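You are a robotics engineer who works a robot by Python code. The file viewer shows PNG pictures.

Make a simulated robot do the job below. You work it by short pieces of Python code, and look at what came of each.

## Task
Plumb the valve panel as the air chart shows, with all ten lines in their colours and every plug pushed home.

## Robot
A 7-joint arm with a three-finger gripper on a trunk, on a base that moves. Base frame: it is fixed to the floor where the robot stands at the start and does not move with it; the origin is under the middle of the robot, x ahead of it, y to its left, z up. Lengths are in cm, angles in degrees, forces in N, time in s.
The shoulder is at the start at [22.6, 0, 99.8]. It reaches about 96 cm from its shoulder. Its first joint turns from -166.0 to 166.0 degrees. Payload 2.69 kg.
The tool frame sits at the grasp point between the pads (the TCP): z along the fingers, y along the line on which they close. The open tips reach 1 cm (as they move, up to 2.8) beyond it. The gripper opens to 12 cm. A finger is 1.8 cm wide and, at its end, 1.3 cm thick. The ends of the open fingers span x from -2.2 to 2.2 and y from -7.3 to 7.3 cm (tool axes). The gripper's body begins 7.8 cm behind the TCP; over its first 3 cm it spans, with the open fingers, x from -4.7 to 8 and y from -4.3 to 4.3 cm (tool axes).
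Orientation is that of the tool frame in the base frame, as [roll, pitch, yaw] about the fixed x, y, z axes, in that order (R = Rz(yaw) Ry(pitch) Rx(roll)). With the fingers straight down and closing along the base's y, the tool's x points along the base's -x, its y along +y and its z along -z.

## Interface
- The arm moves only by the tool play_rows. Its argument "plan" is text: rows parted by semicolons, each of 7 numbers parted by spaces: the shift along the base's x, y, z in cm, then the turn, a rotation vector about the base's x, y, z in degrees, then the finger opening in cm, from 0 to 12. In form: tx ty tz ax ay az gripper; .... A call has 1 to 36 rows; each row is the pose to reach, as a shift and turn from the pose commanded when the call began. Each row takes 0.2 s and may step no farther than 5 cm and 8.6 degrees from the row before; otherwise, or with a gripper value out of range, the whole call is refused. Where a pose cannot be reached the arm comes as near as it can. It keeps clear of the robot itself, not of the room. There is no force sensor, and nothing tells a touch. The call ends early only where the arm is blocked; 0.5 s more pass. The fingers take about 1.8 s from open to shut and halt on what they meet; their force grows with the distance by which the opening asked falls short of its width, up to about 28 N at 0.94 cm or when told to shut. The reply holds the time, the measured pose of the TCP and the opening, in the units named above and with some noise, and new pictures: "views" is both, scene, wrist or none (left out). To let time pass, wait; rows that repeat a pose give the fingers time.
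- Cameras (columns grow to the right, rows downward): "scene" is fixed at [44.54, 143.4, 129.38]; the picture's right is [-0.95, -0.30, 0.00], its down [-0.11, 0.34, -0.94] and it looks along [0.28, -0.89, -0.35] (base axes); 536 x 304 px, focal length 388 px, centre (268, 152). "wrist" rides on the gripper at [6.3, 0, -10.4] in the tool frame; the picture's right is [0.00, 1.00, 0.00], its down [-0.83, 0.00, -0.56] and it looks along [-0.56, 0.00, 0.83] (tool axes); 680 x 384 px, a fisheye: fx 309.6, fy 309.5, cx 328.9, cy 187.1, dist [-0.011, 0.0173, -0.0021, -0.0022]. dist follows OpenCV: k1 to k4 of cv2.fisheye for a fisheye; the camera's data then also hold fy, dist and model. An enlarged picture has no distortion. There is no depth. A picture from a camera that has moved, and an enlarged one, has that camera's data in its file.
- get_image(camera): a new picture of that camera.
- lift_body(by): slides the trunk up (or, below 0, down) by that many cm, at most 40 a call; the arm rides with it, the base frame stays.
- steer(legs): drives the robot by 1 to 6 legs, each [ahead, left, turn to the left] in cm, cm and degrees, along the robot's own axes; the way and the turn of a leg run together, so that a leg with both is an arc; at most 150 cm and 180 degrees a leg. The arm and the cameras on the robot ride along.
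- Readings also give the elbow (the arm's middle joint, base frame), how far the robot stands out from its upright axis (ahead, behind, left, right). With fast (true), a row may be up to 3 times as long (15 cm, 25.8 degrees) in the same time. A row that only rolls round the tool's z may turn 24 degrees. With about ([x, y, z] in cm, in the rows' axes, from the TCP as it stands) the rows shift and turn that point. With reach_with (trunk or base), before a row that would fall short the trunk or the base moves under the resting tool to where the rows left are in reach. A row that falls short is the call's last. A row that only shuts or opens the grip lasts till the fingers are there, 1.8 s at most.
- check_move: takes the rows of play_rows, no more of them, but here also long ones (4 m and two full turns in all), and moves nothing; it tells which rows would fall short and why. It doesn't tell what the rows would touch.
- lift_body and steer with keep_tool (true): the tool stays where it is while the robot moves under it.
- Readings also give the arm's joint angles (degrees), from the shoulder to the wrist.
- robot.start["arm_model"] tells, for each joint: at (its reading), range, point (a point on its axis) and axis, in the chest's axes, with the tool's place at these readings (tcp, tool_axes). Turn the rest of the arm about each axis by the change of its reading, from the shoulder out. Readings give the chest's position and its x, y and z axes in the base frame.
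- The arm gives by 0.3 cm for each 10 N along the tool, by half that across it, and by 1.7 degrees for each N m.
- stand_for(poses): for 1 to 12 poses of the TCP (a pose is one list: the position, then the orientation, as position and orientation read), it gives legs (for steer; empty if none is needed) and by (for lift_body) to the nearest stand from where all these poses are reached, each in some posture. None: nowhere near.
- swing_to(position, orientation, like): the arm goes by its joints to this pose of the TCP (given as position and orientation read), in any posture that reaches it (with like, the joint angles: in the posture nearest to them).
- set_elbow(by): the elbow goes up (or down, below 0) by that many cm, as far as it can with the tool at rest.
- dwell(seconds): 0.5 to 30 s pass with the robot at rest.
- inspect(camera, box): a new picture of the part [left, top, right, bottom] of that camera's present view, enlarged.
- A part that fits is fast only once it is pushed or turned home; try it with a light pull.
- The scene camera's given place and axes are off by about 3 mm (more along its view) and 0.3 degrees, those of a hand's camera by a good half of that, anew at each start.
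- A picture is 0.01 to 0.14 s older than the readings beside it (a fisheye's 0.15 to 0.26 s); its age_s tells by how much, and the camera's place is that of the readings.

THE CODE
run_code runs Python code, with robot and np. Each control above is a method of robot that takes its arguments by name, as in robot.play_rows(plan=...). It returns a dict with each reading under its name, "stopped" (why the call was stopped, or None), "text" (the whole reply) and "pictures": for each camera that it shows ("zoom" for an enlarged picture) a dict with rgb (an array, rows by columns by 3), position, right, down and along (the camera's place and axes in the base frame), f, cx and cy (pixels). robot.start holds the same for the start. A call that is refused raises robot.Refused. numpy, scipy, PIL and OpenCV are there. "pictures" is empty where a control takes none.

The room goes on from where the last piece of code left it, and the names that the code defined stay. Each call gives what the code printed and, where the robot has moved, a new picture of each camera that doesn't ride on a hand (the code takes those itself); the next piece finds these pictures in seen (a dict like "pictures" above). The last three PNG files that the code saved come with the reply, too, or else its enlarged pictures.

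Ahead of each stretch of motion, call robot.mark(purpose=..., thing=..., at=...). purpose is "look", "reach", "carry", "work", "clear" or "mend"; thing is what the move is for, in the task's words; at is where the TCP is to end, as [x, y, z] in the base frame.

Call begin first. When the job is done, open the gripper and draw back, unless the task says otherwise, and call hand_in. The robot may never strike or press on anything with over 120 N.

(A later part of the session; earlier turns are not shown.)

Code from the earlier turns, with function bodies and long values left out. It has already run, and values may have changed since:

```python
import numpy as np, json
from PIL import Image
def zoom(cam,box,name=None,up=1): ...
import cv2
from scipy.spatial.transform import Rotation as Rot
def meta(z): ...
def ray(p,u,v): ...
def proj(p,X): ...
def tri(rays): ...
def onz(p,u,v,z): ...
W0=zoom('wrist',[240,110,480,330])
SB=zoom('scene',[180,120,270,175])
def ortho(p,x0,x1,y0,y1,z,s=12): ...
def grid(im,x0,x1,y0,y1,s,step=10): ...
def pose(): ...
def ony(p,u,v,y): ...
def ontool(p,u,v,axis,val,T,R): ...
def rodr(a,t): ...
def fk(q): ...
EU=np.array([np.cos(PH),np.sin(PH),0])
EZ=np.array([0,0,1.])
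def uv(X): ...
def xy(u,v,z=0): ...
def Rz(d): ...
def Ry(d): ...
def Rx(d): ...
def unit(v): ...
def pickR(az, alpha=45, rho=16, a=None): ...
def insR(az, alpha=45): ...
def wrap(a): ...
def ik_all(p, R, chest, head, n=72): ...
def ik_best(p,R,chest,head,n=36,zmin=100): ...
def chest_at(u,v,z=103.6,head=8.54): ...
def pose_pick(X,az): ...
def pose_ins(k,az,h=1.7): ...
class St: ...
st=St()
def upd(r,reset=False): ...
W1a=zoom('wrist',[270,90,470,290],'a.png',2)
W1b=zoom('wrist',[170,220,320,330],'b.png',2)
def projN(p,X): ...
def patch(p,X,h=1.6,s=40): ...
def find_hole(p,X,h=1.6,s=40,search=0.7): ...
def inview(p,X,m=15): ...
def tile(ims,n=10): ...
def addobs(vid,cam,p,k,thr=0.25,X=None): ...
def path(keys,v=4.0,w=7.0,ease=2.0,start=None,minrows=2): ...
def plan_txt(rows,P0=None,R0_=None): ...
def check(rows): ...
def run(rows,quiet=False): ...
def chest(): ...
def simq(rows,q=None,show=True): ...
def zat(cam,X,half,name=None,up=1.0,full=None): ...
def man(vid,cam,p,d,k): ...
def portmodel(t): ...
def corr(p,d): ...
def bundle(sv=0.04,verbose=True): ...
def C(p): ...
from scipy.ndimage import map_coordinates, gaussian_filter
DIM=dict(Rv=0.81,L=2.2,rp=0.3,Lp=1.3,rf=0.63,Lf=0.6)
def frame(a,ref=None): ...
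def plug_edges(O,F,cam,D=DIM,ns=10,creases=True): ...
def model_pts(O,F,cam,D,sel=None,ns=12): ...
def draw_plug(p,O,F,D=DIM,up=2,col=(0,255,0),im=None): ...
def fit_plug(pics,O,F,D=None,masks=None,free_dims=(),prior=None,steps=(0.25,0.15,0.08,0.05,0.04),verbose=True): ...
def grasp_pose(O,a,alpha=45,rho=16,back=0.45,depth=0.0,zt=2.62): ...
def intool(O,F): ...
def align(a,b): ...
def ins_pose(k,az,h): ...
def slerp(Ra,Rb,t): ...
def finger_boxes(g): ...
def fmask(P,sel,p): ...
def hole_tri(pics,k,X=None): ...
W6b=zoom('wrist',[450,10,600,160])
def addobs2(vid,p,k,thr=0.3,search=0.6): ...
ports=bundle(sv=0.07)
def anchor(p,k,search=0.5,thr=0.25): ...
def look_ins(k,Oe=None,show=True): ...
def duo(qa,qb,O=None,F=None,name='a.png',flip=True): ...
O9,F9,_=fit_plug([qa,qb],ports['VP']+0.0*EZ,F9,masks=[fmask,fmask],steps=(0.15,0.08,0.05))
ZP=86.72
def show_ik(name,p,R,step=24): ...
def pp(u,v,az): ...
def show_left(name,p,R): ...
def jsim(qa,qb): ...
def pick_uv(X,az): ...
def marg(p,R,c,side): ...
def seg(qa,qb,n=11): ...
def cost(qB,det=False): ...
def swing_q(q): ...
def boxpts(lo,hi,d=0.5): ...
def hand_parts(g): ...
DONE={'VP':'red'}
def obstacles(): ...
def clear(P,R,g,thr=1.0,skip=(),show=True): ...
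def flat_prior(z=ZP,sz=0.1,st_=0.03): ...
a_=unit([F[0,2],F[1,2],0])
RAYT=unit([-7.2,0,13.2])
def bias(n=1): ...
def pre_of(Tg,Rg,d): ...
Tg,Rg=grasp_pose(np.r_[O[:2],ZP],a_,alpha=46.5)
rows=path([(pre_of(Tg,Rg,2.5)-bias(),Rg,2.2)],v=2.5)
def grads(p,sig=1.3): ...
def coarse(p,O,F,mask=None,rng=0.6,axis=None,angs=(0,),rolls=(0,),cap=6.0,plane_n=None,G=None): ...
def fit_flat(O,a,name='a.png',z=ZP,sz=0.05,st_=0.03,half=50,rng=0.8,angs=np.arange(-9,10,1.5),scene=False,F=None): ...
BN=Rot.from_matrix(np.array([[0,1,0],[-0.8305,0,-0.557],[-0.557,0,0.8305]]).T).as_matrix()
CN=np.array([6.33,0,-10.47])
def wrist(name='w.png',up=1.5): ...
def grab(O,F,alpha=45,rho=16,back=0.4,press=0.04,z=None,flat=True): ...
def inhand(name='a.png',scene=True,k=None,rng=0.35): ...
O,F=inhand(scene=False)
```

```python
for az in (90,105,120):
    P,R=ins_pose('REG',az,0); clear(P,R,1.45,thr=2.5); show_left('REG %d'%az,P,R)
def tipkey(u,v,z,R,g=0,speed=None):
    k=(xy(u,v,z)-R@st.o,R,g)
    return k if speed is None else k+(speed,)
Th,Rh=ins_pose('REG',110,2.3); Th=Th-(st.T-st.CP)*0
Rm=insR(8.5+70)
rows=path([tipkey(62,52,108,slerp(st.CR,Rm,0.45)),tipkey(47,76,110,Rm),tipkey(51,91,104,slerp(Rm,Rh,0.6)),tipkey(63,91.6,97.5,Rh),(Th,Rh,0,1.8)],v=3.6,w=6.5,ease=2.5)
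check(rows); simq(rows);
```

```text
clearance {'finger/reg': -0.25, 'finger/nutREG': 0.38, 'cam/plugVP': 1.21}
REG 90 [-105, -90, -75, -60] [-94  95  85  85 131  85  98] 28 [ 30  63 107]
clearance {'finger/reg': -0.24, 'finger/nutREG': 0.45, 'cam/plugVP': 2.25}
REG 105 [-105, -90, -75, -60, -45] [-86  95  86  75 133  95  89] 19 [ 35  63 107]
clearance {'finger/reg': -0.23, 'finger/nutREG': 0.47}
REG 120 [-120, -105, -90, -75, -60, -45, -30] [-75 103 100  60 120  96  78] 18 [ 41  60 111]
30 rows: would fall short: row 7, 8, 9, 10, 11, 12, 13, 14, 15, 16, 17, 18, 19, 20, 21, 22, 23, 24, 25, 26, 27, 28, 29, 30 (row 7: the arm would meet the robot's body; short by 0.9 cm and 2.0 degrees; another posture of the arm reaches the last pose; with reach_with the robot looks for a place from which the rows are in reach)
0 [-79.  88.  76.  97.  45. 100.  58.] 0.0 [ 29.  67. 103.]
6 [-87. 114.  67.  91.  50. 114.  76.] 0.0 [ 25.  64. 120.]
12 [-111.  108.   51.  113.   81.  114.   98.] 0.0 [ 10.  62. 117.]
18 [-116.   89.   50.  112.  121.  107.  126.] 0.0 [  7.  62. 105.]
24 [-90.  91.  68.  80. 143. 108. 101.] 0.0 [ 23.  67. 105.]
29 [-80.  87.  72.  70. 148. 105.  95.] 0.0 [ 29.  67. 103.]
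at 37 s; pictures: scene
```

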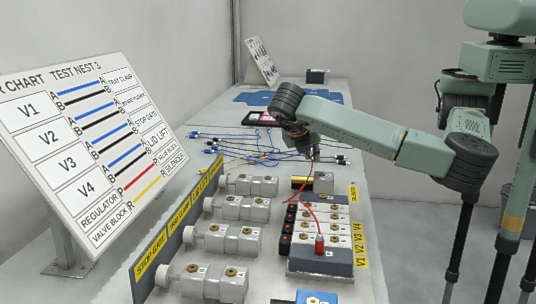

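```python
q=C(W6b); pt,_=patch(q,ports['REG']-0.4*EZ,h=5,s=60)
for d in range(-4,5): 
    cv2.drawMarker(pt,(300+d*60,300),(255,0,255),0,8,1); cv2.drawMarker(pt,(300,300+d*60),(255,0,255),0,8,1)
pt2,_=patch(C(W1a),ports['LLA']-0.4*EZ+3*EU,h=6,s=50)
for d in range(-5,6): 
    cv2.drawMarker(pt2,(300+d*50,300),(255,0,255),0,8,1); cv2.drawMarker(pt2,(300,300+d*50),(255,0,255),0,8,1)
Image.fromarray(np.hstack([pt,pt2])).save('a.png')
r=st.r; print(r['robot x, y, heading'])
bx,by,bh=r['robot x, y, heading']; H2=43.0
S_=xy(30,24.5); B2=S_-Rz(H2)@np.array([22.5,0,0]); d=Rz(-bh)@(B2-np.array([bx,by,0])); th=np.radians(H2-bh)
leg=Rz(-np.degrees(th)/2)@d*(th/2)/np.sin(th/2); print(uv(B2),leg,H2-bh)
```

```text
[2.47, 27.45, 8.9]
[11.448 11.769  0.   ] [  0.216 -16.033   0.   ] 34.1
at 37 s; pictures: a.png
```

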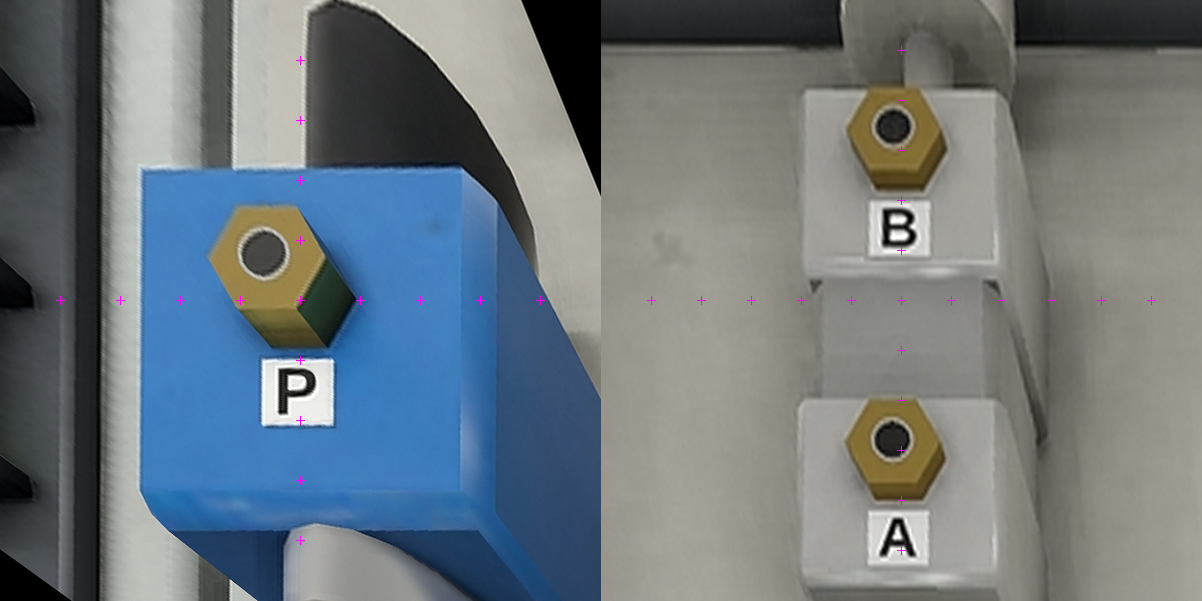

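```python
robot.mark(purpose='carry',thing='second red plug to regulator port P',at=[float(x) for x in Th])
r=robot.steer(legs=[[0.2,-16.0,34.1]],keep_tool=True); upd(r); print(r['robot x, y, heading'],r['stands out'])
c_,h_=chest(); wrist(None); print(uv(c_+Rz(h_)@np.array([10,0,0])),st.T-st.CP)
st.CP,st.CR=st.T.copy(),st.R.copy()
rows=path([tipkey(62,52,106,slerp(st.CR,Rm,0.45)),tipkey(47,76,109,Rm),tipkey(51,91,104,slerp(Rm,Rh,0.6)),tipkey(63,91.6,97.5,Rh),(Th,Rh,0,1.8)],v=3.6,w=6.5,ease=2.5)
check(rows); simq(rows);
```

```text
t 42.5 pos [62.15 48.65 94.06] err [-0.002 -0.2   -0.11 ] rot err [-0.041  0.171  0.134] gap 1.41 
  q [-48.   88.3  78.6  95.9  43.7 100.3  61. ] elbow [29.0, 65.08, 103.11] stopped None
[9.41, 13.57, 42.8] [81.9, 30.6, 31.7, 30.6]
[ 30.074  24.624 103.67 ] [ 0.04  -0.266 -0.036]
30 rows: every row is in reach
0 [-48.  90.  78.  96.  44. 101.  61.] 0.0 [ 29.  65. 104.]
6 [-56. 113.  69.  92.  53. 113.  80.] 0.0 [ 24.  62. 119.]
12 [-81. 106.  52. 113.  85. 111. 102.] 0.0 [ 10.  59. 115.]
18 [-85.  92.  54. 109. 119. 100. 127.] 0.0 [  6.  59. 107.]
24 [-57.  94.  72.  76. 139. 103. 101.] 0.0 [ 23.  65. 107.]
29 [-47.  91.  76.  66. 143. 100.  95.] 0.0 [ 29.  65. 105.]
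at 42 s; pictures: scene
```

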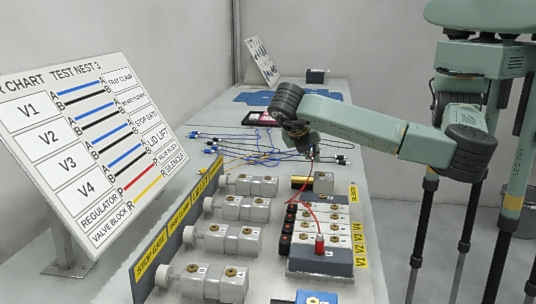

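```python
run(rows)
wrist()
O,F=inhand(k='REG')
Sx=zoom('scene',[230,170,420,304],'b.png',2)
```

```text
t 49.0 pos [52.42 98.19 96.54] err [ 0.124  0.009 -0.072] rot err [-0.037  0.032 -0.207] gap 1.41 
  q [-48.7  98.   87.6  66.1 130.7  94.5  89.7] elbow [28.75, 64.37, 109.18] stopped None
   anchor REG score 0.45 shift [-0.01  -0.047 -0.075]
wrist score 0.47 (np.float64(0.0), 0)
fit O [ 51.21  100.141  93.618] axis [ 0.02  -0.019 -1.   ] q [(29, 72, 0.006)] {}
in tool: front [0.628 0.158 3.679] alpha 48.2 skew 2.1 roll 28.3
scene score 0.61 slide 0.12 tip -1.5 weight 63.3
fit O [ 51.15  100.274  93.575] axis [ 0.005 -0.001 -1.   ] q [(29, 72, 0.008), (48, 88, 0.005)] {}
in tool: front [0.56  0.149 3.815] alpha 46.8 skew 2.4 roll 27.1
tip-hole [ 0.017 -0.03   0.911] tilt [ 0.288 -0.074]
at 50 s; pictures: scene, w.png, a.png, b.png
```

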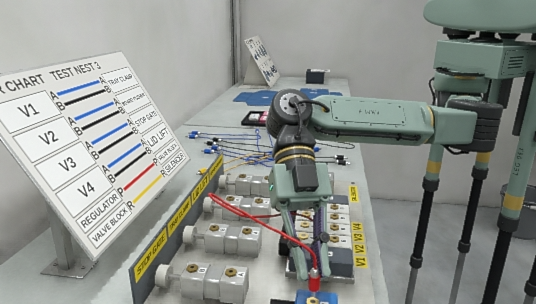

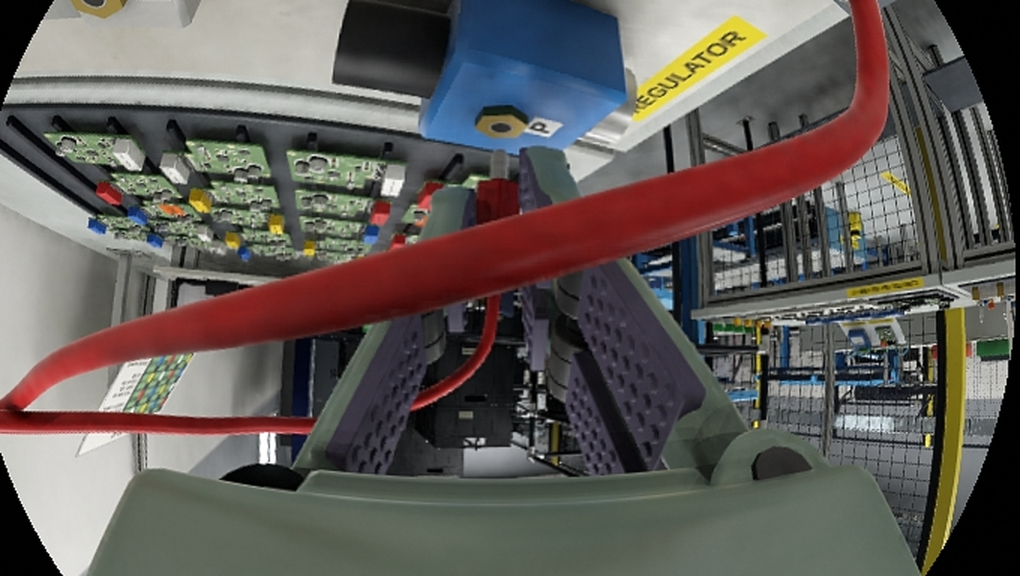

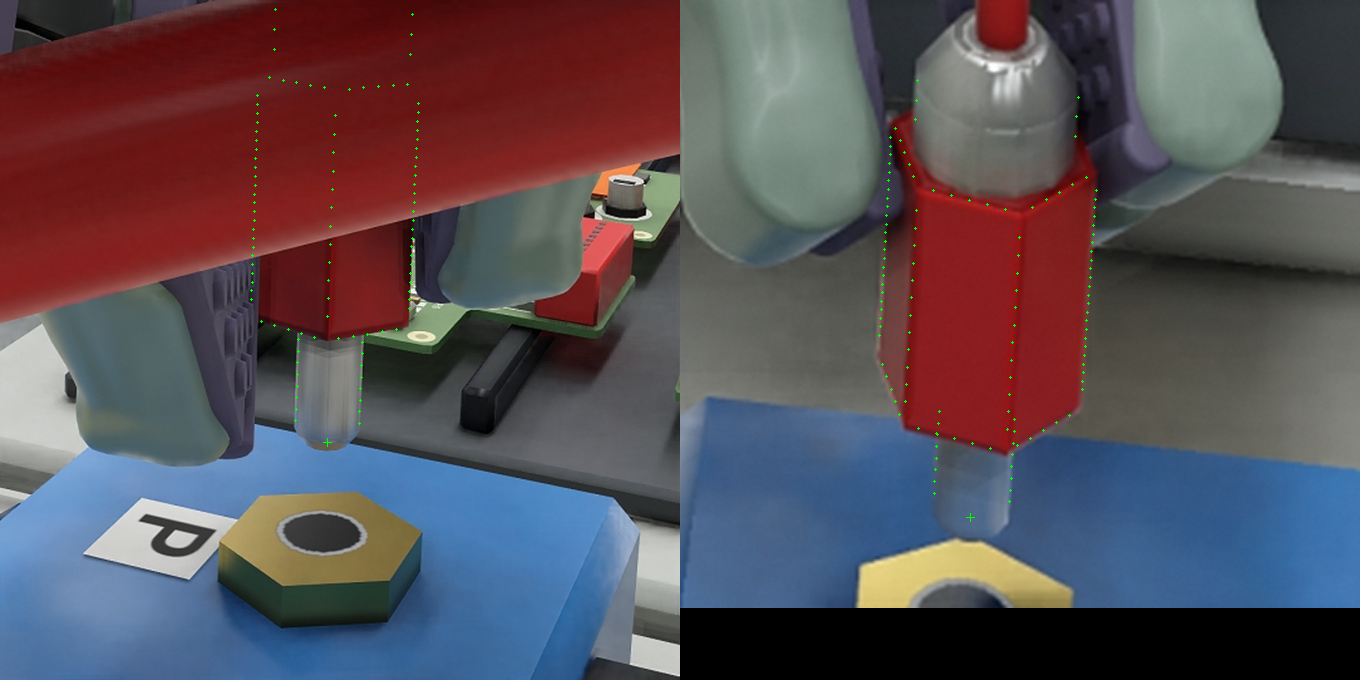

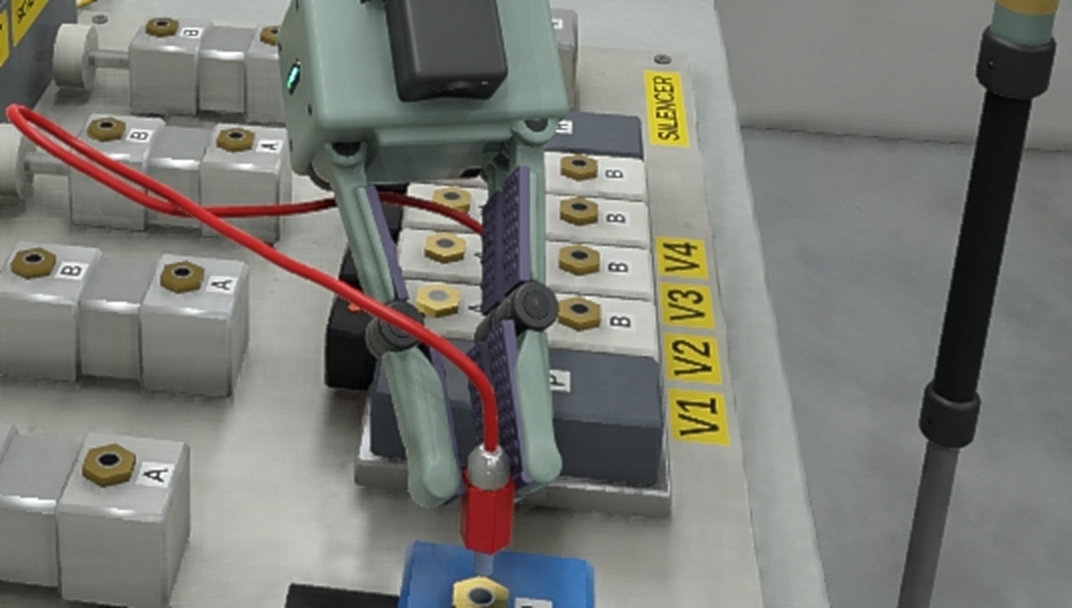

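```python
def push(k,O,F,over=0.8,fix_tilt=True):
    tip=O+1.3*F[:,2]; Rc=align(F[:,2],-EZ) if fix_tilt else np.eye(3)
    # turn about the pin's tip, then shift
    T2=tip+Rc@(st.T-tip); h=(tip-ports[k])[2]+1.3; d=ports[k]-tip; d[2]=0
    st.Pal=st.CP+(T2-st.T)+d-h*EZ; st.Ral=Rc@st.CR
    robot.mark(purpose='work',thing='push the plug home in port '+NAMES[k],at=[float(x) for x in st.Pal])
    rows=path([(st.Pal+min(1.65,h-0.15)*EZ,st.Ral,0,0.5),(st.Pal-over*EZ,st.Ral,0,0.4)],ease=1.3)
    run(rows+[rows[-1]])
def seat(k,name='a.png',F=None,scene=True):
    Wf=wrist(None); qa=C(zat('wrist',ports[k]+0.8*EZ,50,None,1,Wf)); qb=C(zat('scene',ports[k]+1.0*EZ,30))
    duo(qa,qb,name=name); st.qa,st.qb=qa,qb
    Oh=st.T+st.R@st.o; print('front by hand',uv(Oh-ports[k]))
    F0=st.R@st.f; F0=align(F0[:,2],-EZ)@F0; best=[]
    gx,gy=grads(qb)
    for ro in (-8,-4,0,4,8):
        F2=F0@Rz(ro)
        for h in np.arange(-0.15,1.5,0.02):
            P,T,sel=model_pts(ports[k]+h*EZ,F2,qb,DIM); w=np.array([s[3]*(s[0] in 'fr' or 0.3*(s[0]=='l')) for s in sel])*fmask(P,sel,qb)
            U=projN(qb,P); t=projN(qb,P+0.01*T)-U; t/=np.linalg.norm(t,axis=1)[:,None]+1e-9
            r=np.linalg.norm(np.stack([map_coordinates(gx[...,c],[U[:,1],U[:,0]],order=1)*(-t[:,1])+map_coordinates(gy[...,c],[U[:,1],U[:,0]],order=1)*t[:,0] for c in range(3)],1),axis=1)
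            best.append(((w*r/(r+6)).sum()/(w.sum()+1),h,ro))
    b=max(best); print('scene gap',round(b[1],2),'score',round(b[0],2),'roll',b[2])
NAMES={'REG':'P of the regulator','VP':'P of the valve block','VR':'R of the valve block','SIL':'R of the silencer'}
for a1,n1 in (('V1','V1'),('V2','V2'),('V3','V3'),('V4','V4'),('BP','the board pusher'),('LL','the lid lift'),('TC','the tray clamp'),('SG','the stop gate')):
    for c1 in 'AB': NAMES[a1+c1]=c1+' of '+n1
push('REG',O,F)
seat('REG')
```

```text
t 51.9 pos [52.41 98.16 94.49] err [ 0.113 -0.046  0.896] rot err [ 0.719  0.369 -0.162] gap 1.41 
  q [-48.7  96.5  89.5  67.  132.2  93.6  87.9] elbow [28.89, 64.59, 107.97] stopped None
front by hand [ 0.004 -0.002  0.09 ]
scene gap 0.25 score 0.5 roll 0
at 52 s; pictures: scene, a.png
```

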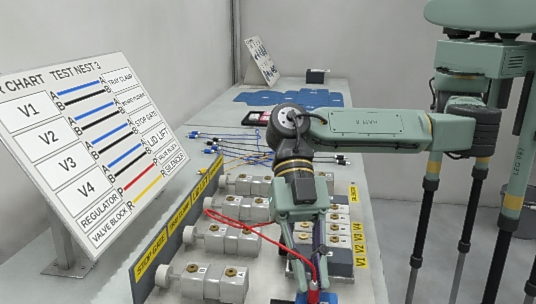

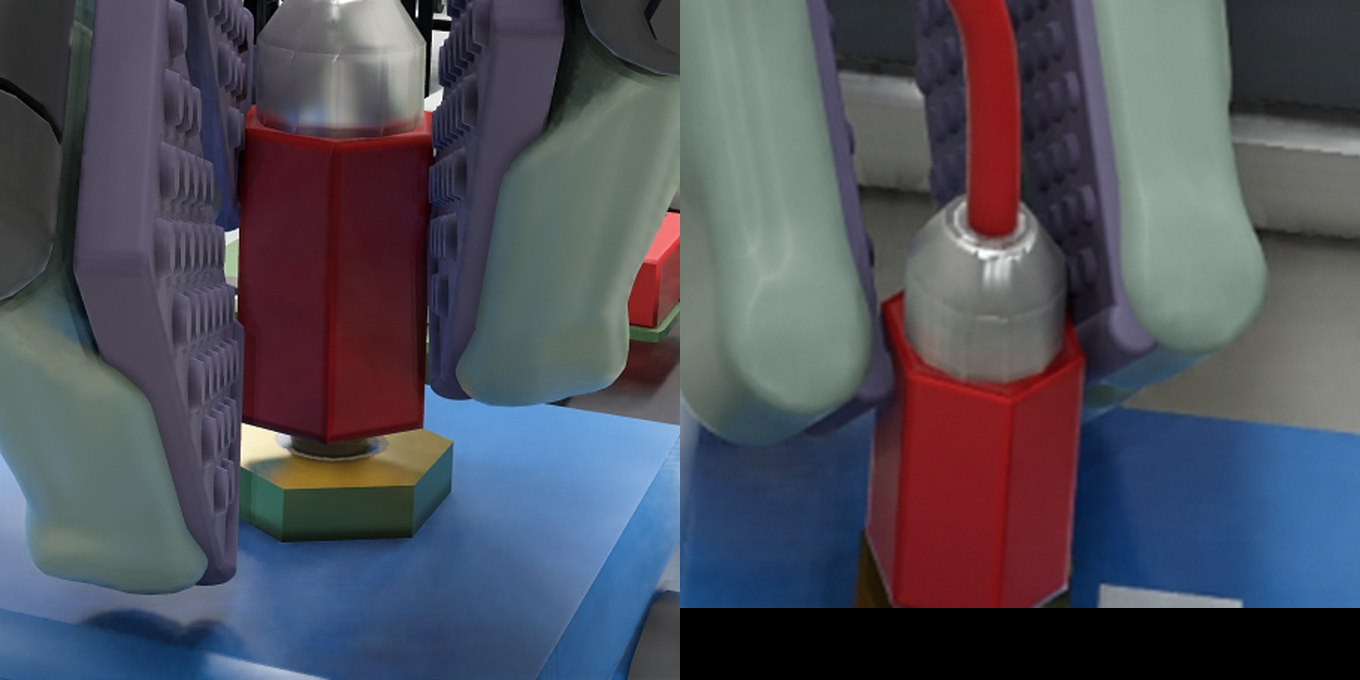

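```python
run([(st.Pal-0.95*EZ,st.Ral,0),(st.Pal-1.1*EZ,st.Ral,0),(st.Pal-1.1*EZ,st.Ral,0)])
seat('REG')
```

```text
t 52.6 pos [52.41 98.15 94.48] err [ 0.113 -0.056  1.186] rot err [ 1.011  0.465 -0.236] gap 1.41 
  q [-48.7  96.5  89.6  67.1 132.3  93.5  87.8] elbow [28.89, 64.59, 107.97] stopped None
front by hand [0.14  0.032 0.253]
scene gap 0.29 score 0.5 roll -4
at 53 s; pictures: scene, a.png
```

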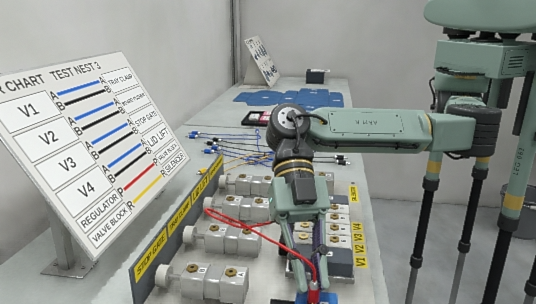

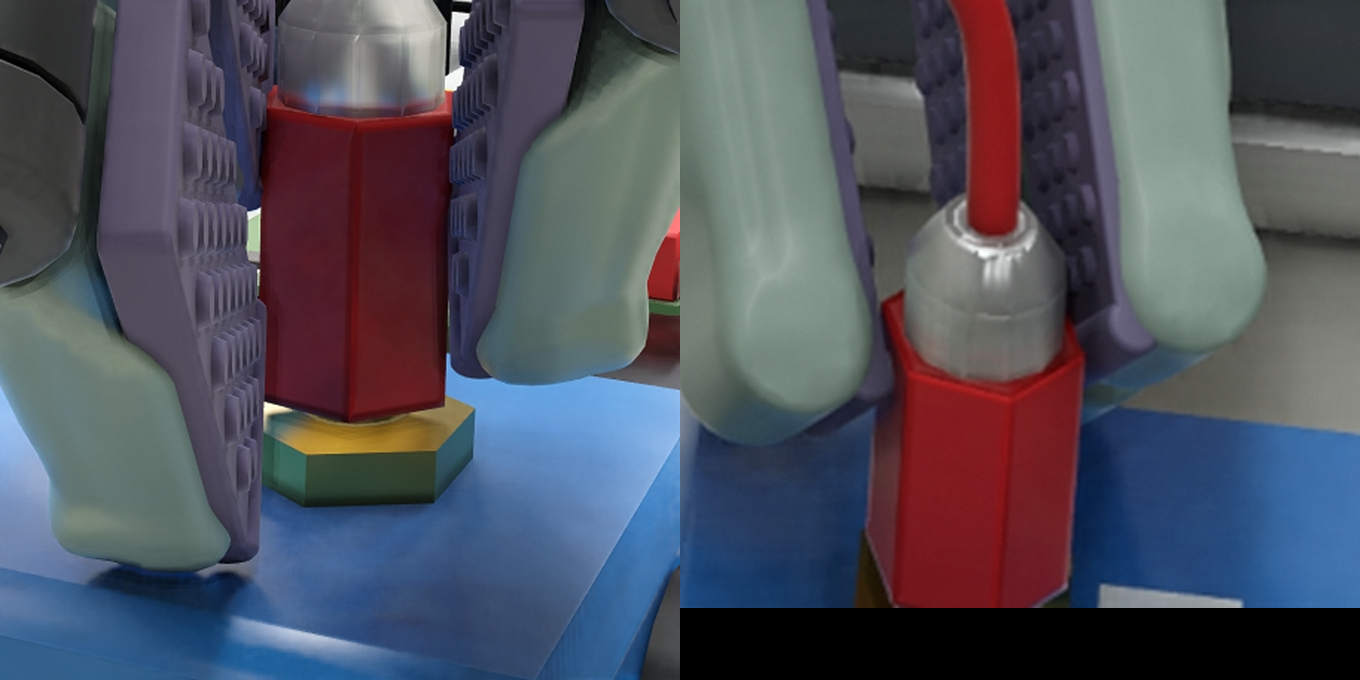

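```python
def hold(rows,n=1): return rows+[rows[-1]]*n
def regrip_push(k,gap,up=0.4,deep=0.5,over=0.9):
    hdir=unit(st.Ral[:,2]*[1,1,0]); P0=st.Pal+gap*EZ; P1=P0+up*EZ+deep*hdir
    robot.mark(purpose='mend',thing='push the plug fully home in port '+NAMES[k],at=[float(x) for x in P1-gap*EZ])
    rows=path([(P0,st.Ral,0,0.7)],ease=0.5)+[(P0,st.Ral,2.0),((P0+P1)/2,st.Ral,2.0),(P1,st.Ral,2.0),(P1,st.Ral,2.0),(P1,st.Ral,0)]
    st.Pal=P1-gap*EZ; st.o=st.o-st.Ral.T@(up*EZ+deep*hdir)
    rows+=path([(st.Pal-over*EZ,st.Ral,0,0.4)],ease=1.0,start=(P1,st.Ral,0))
    run(hold(rows,2))
regrip_push('REG',0.12)
seat('REG')
```

```text
t 56.5 pos [52.17 98.52 94.77] err [ 0.095 -0.134  0.876] rot err [ 0.46   0.606 -0.094] gap 1.43 
  q [-48.5  96.9  89.7  65.9 131.6  93.1  88.7] elbow [28.5, 64.76, 107.93] stopped None
front by hand [0.122 0.017 0.033]
scene gap 0.07 score 0.39 roll 0
at 57 s; pictures: scene, a.png
```

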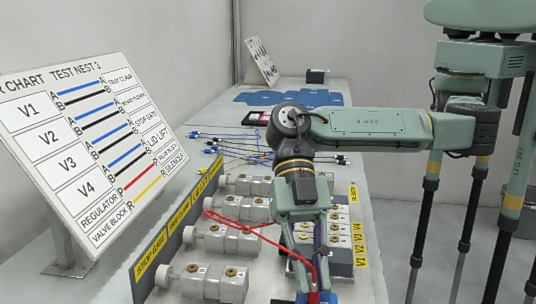

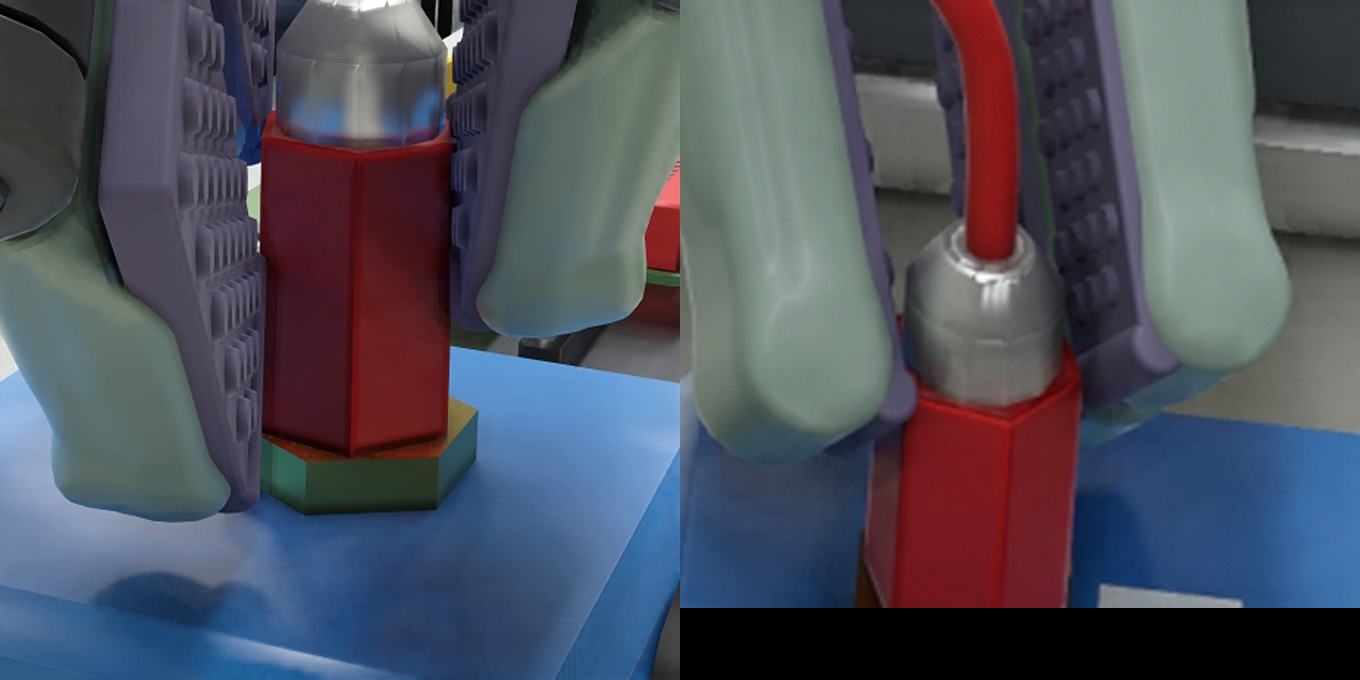

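```python
def release(k,up=6.0,back=3.0,g=2.6,pull=0.25):
    hdir=unit(st.Ral[:,2]*[1,1,0]); P0=st.Pal+pull*EZ; P1=P0+up*EZ-back*hdir
    robot.mark(purpose='clear',thing='plug in port '+NAMES[k],at=[float(x) for x in P1])
    rows=path([(P0,st.Ral,0,0.6)],ease=0.8)+[(P0,st.Ral,0),(P0,st.Ral,g)]
    rows+=path([(P0+1.0*EZ-1.0*hdir,st.Ral,g,1.2),(P1,st.Ral,g,3.0)],ease=1.5,start=(P0,st.Ral,g))
    return rows
run(release('REG',up=12,back=7)); DONE['REG']='red'
wrist()
Sx=zoom('scene',[190,150,400,304],'b.png',2)
Sy=C(zat('scene',ports['VP']+1.0*EZ,30,'c.png',2))
```

```text
t 59.6 pos [ 55.06  92.49 107.17] err [-0.12   0.109  0.126] rot err [-0.158  0.081  0.058] gap 2.59 
  q [-45.9 106.9  83.1  68.1 124.9 104.6  90.5] elbow [30.53, 63.04, 114.63] stopped None
at 60 s; pictures: scene, w.png, b.png, c.png
```

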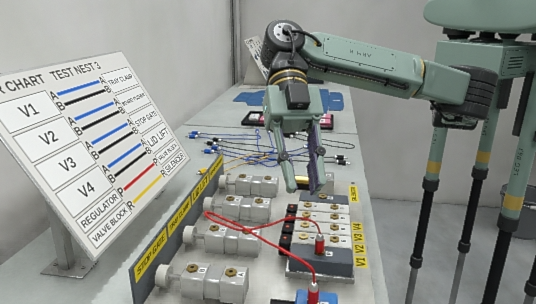

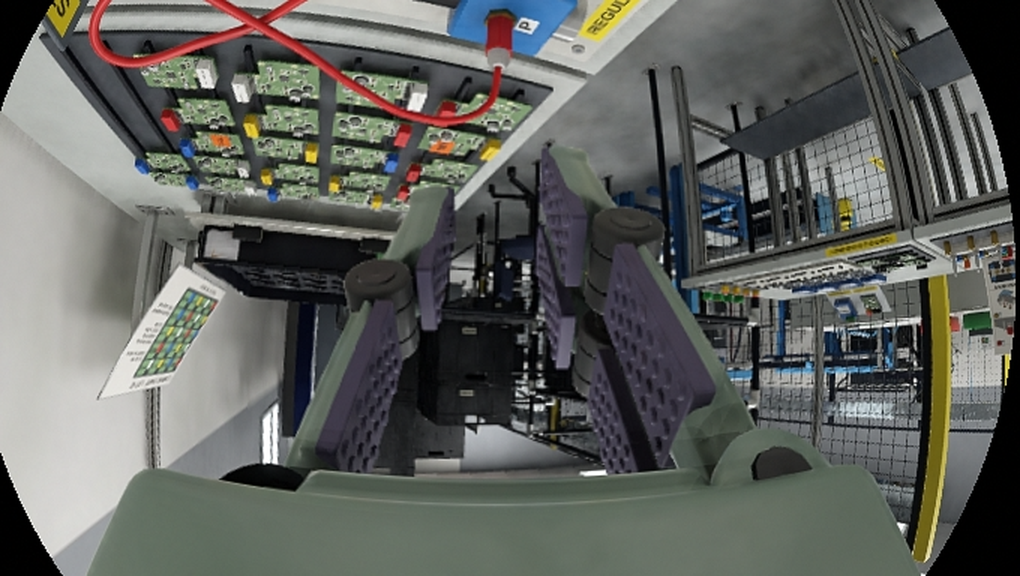

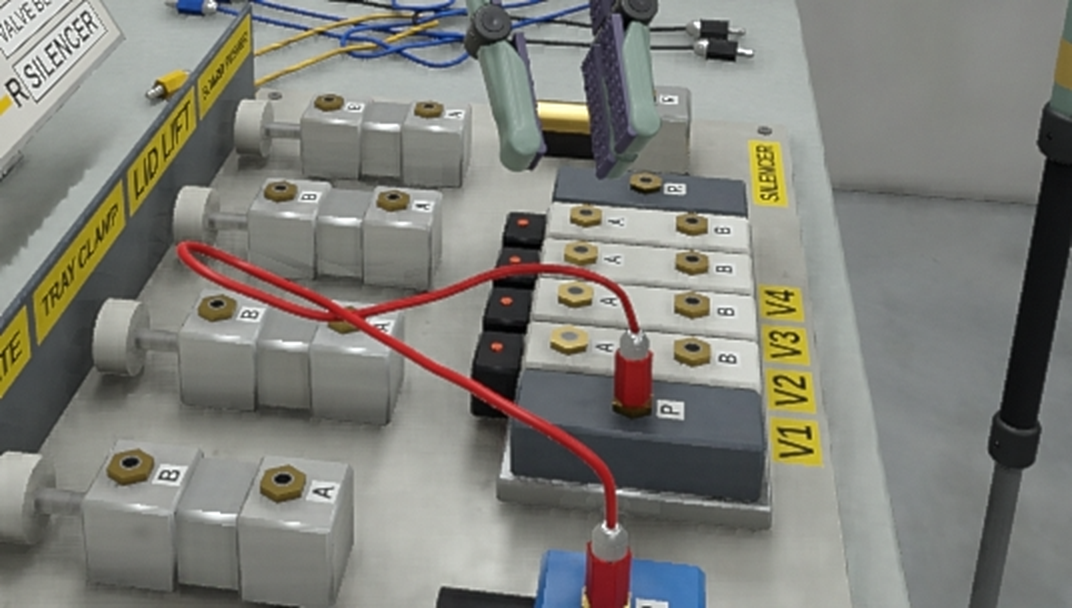

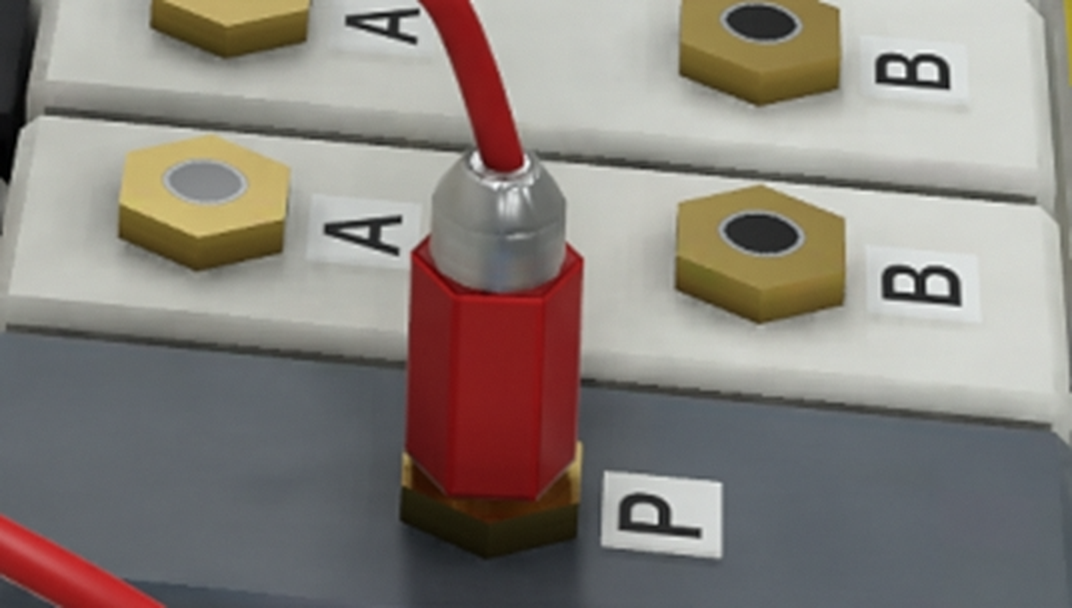

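```python
Wf=wrist(None); X,e=tri([ray(C(Sx),183/2,248/2),ray(C(Wf),95/1.5,40/1.5)]); print('loop tip',uv(X),e)
for z in (96,98,100): print(z,uv(onz(C(Sx),540/2,268/2,z)),uv(onz(C(Sx),345/2,318/2,z)))
def home_pose(k,az,up=0.35,deep=0.5,alpha=45):
    R=insR(az+8.55,alpha); al=np.radians(alpha); at=np.array([np.sin(al),0,np.cos(al)]); nt=np.array([-np.cos(al),0,np.sin(al)])
    o=np.array([-0.9,0,2.62])-deep*nt+(1.8+up)*at
    return ports[k]-R@o,R,o
P,R,o=home_pose('VP',60); clear(P,R,2.6,thr=1.0,skip=('plugVP',))
b=st.T-st.CP
robot.mark(purpose='mend',thing='push the first red plug fully home in port P',at=[float(x) for x in P])
rows=hold(path([(P-4*R[:,2]+5*EZ,slerp(st.CR,R,0.8),2.6),(P-2.0*R[:,2]-b,R,2.6,1.8)],v=3,w=6.5)); check(rows); run(rows)
Wf=wrist(None); qa=C(zat('wrist',ports['VP']+1.0*EZ,55,None,1,Wf)); qb=C(zat('scene',ports['VP']+1.0*EZ,30))
O1,F1,sc,an=coarse(qa,ports['VP']+0.08*EZ,align(F9[:,2],-EZ)@F9,fmask,0.5,None,(0,),rolls=(-6,0,6)); print(sc,an,uv(O1-ports['VP']))
duo(qa,qb,O1,F1)
```

```text
loop tip [ 82.586  85.208 100.286] [np.float64(0.15815358408954813), np.float64(0.15815358408956012)]
96 [69.239 77.249 96.   ] [76.71  82.543 96.   ]
98 [68.995 80.701 98.   ] [76.02 85.68 98.  ]
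100 [ 68.75   84.153 100.   ] [ 75.331  88.816 100.   ]
clearance {'finger/block': 0.3, 'finger/nutVP': 0.88}
13 rows: every row is in reach
t 62.4 pos [50.98 85.05 96.15] err [-0.245  0.078  0.113] rot err [ 0.119  0.029 -0.279] gap 2.59 
  q [-78.5  91.1  77.4 113.  123.2  78.3 119. ] elbow [10.36, 61.31, 105.13] stopped None
0.5566302537918091 (0, 0) [-0.134  0.026 -0.146]
at 62 s; pictures: scene, a.png
```

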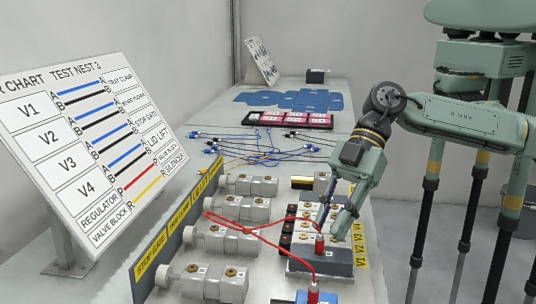

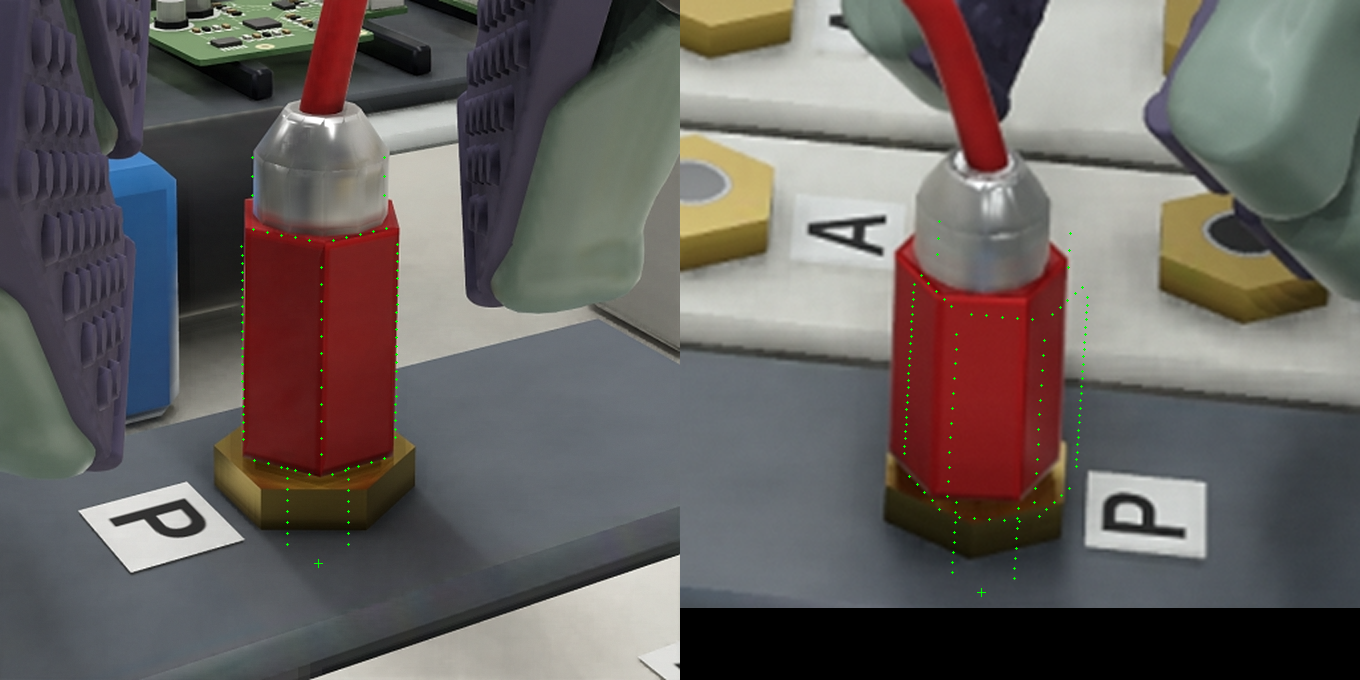

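```python
P1=st.CP+(O1-R@o)-st.T; st.Ral=R; st.Pal=P1-0.08*EZ; st.o=o; st.f=R.T@F1
rows=path([(P1,R,2.6,0.9)],ease=1.2); rows+=[(P1,R,2.6),(P1,R,0)]
rows+=path([(st.Pal-1.0*EZ,R,0,0.4)],ease=1.0,start=(P1,R,0))
run(hold(rows,2)); seat('VP')
```

```text
t 65.4 pos [51.92 86.18 94.57] err [ 0.081 -0.121  1.015] rot err [ 1.117 -0.439 -0.05 ] gap 1.39 
  q [-77.4  90.   79.6 111.1 126.2  76.  118.7] elbow [11.15, 62.09, 104.45] stopped None
front by hand [ 0.201 -0.269 -0.112]
scene gap 0.01 score 0.6 roll 0
at 65 s; pictures: scene, a.png
```

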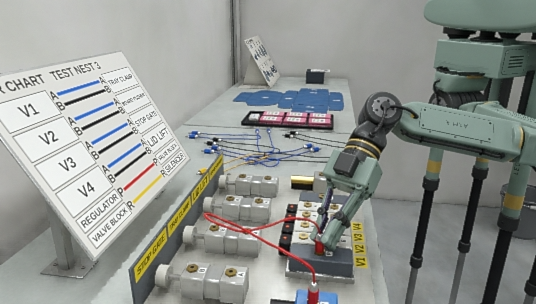

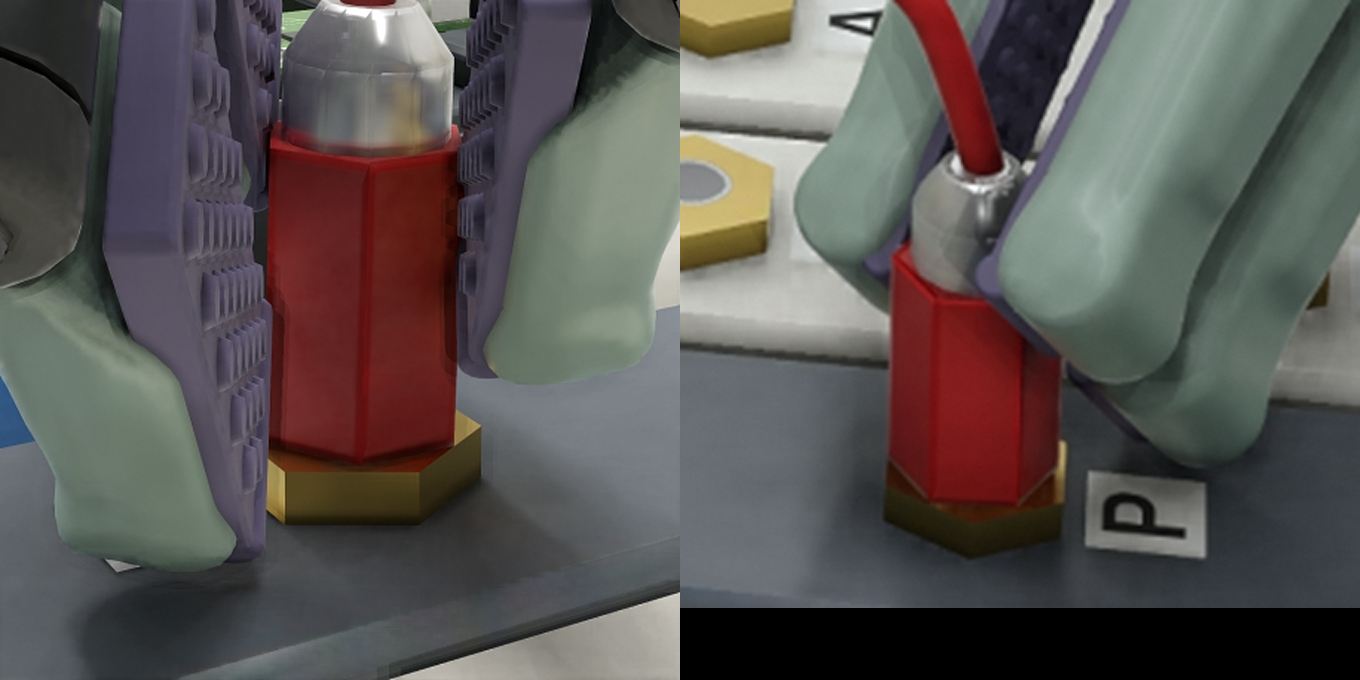

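```python
def from_pix(p,tip,rear,k=2,fit=True):
    q=C(p); a=onz(q,tip[0]/k,tip[1]/k,ZP); b=onz(q,rear[0]/k,rear[1]/k,ZP); d=unit(a-b); O=(a+b)/2+0.95*d   # tip and tube end of the ferrule
    if fit:
        O,F,sc,an=coarse(q,O,frame(d),None,0.7,EZ,np.arange(-12,13,3),plane_n=EZ); d=F[:,2]
    return O,d
HEAP={'bluL1':from_pix(W0,(128,962),(232,935)),'bluL2':from_pix(W0,(185,1024),(285,1000)),
'blkL1':from_pix(W0,(123,822),(137,738)),'blkL2':from_pix(W0,(240,838),(257,758)),
'bluD1':from_pix(W0,(420,562),(535,626)),'bluD2':from_pix(W0,(513,484),(622,560)),
'blkF1':from_pix(W0,(733,205),(738,345)),'blkF2':from_pix(W0,(895,165),(875,310)),
'bluF1':from_pix(W1b,(357,778),(362,685)),'bluF2':from_pix(W1b,(513,812),(489,720)),
'blkFar1':from_pix(W1b,(93,820),(82,730)),'blkFar2':from_pix(W1b,(241,838),(232,748)),
'blk10':from_pix(W1b,(1045,912),(906,926)),'yel1':from_pix(W1b,(1088,712),(944,665)),
'bluFF1':from_pix(SB,(131,143),(266,146)),'bluFF2':from_pix(SB,(99,183),(238,186))}
for n,(O,d) in HEAP.items(): print(n,uv(O)[:2],round(np.degrees(np.arctan2(*uv(d)[1::-1]))))
O,d=HEAP['bluL2']; Tg,Rg=grasp_pose(O,d,alpha=39,rho=17,back=0.36); show_left('bluL2',Tg,Rg)
O,d=HEAP['bluL1']; Tg,Rg=grasp_pose(O,d,alpha=39,rho=17,back=0.36); show_left('bluL1',Tg,Rg)
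run(release('VP',up=7,back=5))
```

```text
bluL1 [86.044 -1.336] -87
bluL2 [90.208 -0.176] -90
blkL1 [77.938 -0.134] -19
blkL2 [79.514  3.76 ] -22
bluD1 [69.869 12.947] -134
bluD2 [67.399 16.232] -138
blkF1 [59.316 22.566] -178
blkF2 [58.796 27.008] 170
bluF1 [100.831  21.113] -13
bluF2 [102.495  25.015] -3
blkFar1 [102.953  12.751] -10
blkFar2 [103.863  16.834] -12
blk10 [108.783  39.007] 106
yel1 [98.2   41.291] 74
bluFF1 [112.949   7.002] 3
bluFF2 [112.626  11.112] 9
bluL2 [-105, -90, -75, -60, -45, -30] [ 7 82 77 62 53 79 51] 35 [63 38 99]
bluL1 [-105, -90, -75, -60, -45, -30] [-1 80 79 79 57 71 40] 43 [61 42 98]
t 68.8 pos [ 49.98  81.67 102.01] err [-0.031  0.023  0.205] rot err [ 0.119  0.029 -0.079] gap 2.6 
  q [-80.1  95.9  70.7 116.3 115.9  83.4 118.1] elbow [9.64, 60.76, 108.72] stopped None
at 69 s; pictures: scene
```

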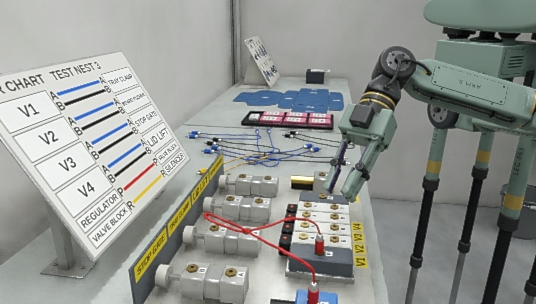

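```python
AL,RHO,BK=39,17,0.36
def approach(O,d,thing,via=(),alpha=None,dist=3.0,go=True,g=2.2,v=4.3,w=7.5):
    alpha=AL if alpha is None else alpha
    Tg,Rg=grasp_pose(O,d,alpha=alpha,rho=RHO,back=BK); clear(Tg,Rg,2.2,thr=0.8,skip=('bench',))
    P=pre_of(Tg,Rg,dist)
    keys=[(p if len(p)==3 else None,slerp(st.CR,Rg,t),g) for p,t in via]+[(pre_of(Tg,Rg,dist+6),slerp(st.CR,Rg,0.97),g),(P,Rg,g,2.5)]
    rows=hold(path(keys,v=v,w=w,ease=2.0)); ok=check(rows); o=simq(rows,show=not ok); print('elbow min z',round(min(x[2][2] for x in o),1),'end q',np.round(o[-1][0]))
    if ok and go:
        robot.mark(purpose='reach',thing=thing,at=[float(x) for x in Tg]); run(rows)
    return rows,ok
O,d=HEAP['bluL1']
rows,ok=approach(O,d,'blue line for V1 A',via=[(xy(66,58,106),0.2)])
if ok: O,F=fit_flat(O,d); wrist()
```

```text
clearance {}
23 rows: every row is in reach
elbow min z 99.6 end q [-1. 82. 77. 78. 55. 73. 40.]
t 73.7 pos [85.72 16.1  91.64] err [-0.122 -0.021  0.022] rot err [ 0.131 -0.399 -0.112] gap 2.24 
  q [-1.4 84.6 79.9 78.1 51.5 71.3 42. ] elbow [54.14, 51.23, 100.99] stopped None
fit O [85.3   11.556 86.729] axis [ 0.348 -0.937 -0.007] q [(64, 88, 0.002)] {}
score 0.65 (np.float64(9.0), 0) uv [86.07  -1.239 86.729] az -78.2 moved [0.012 0.1   0.009]
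at 74 s; pictures: scene, a.png, w.png
```

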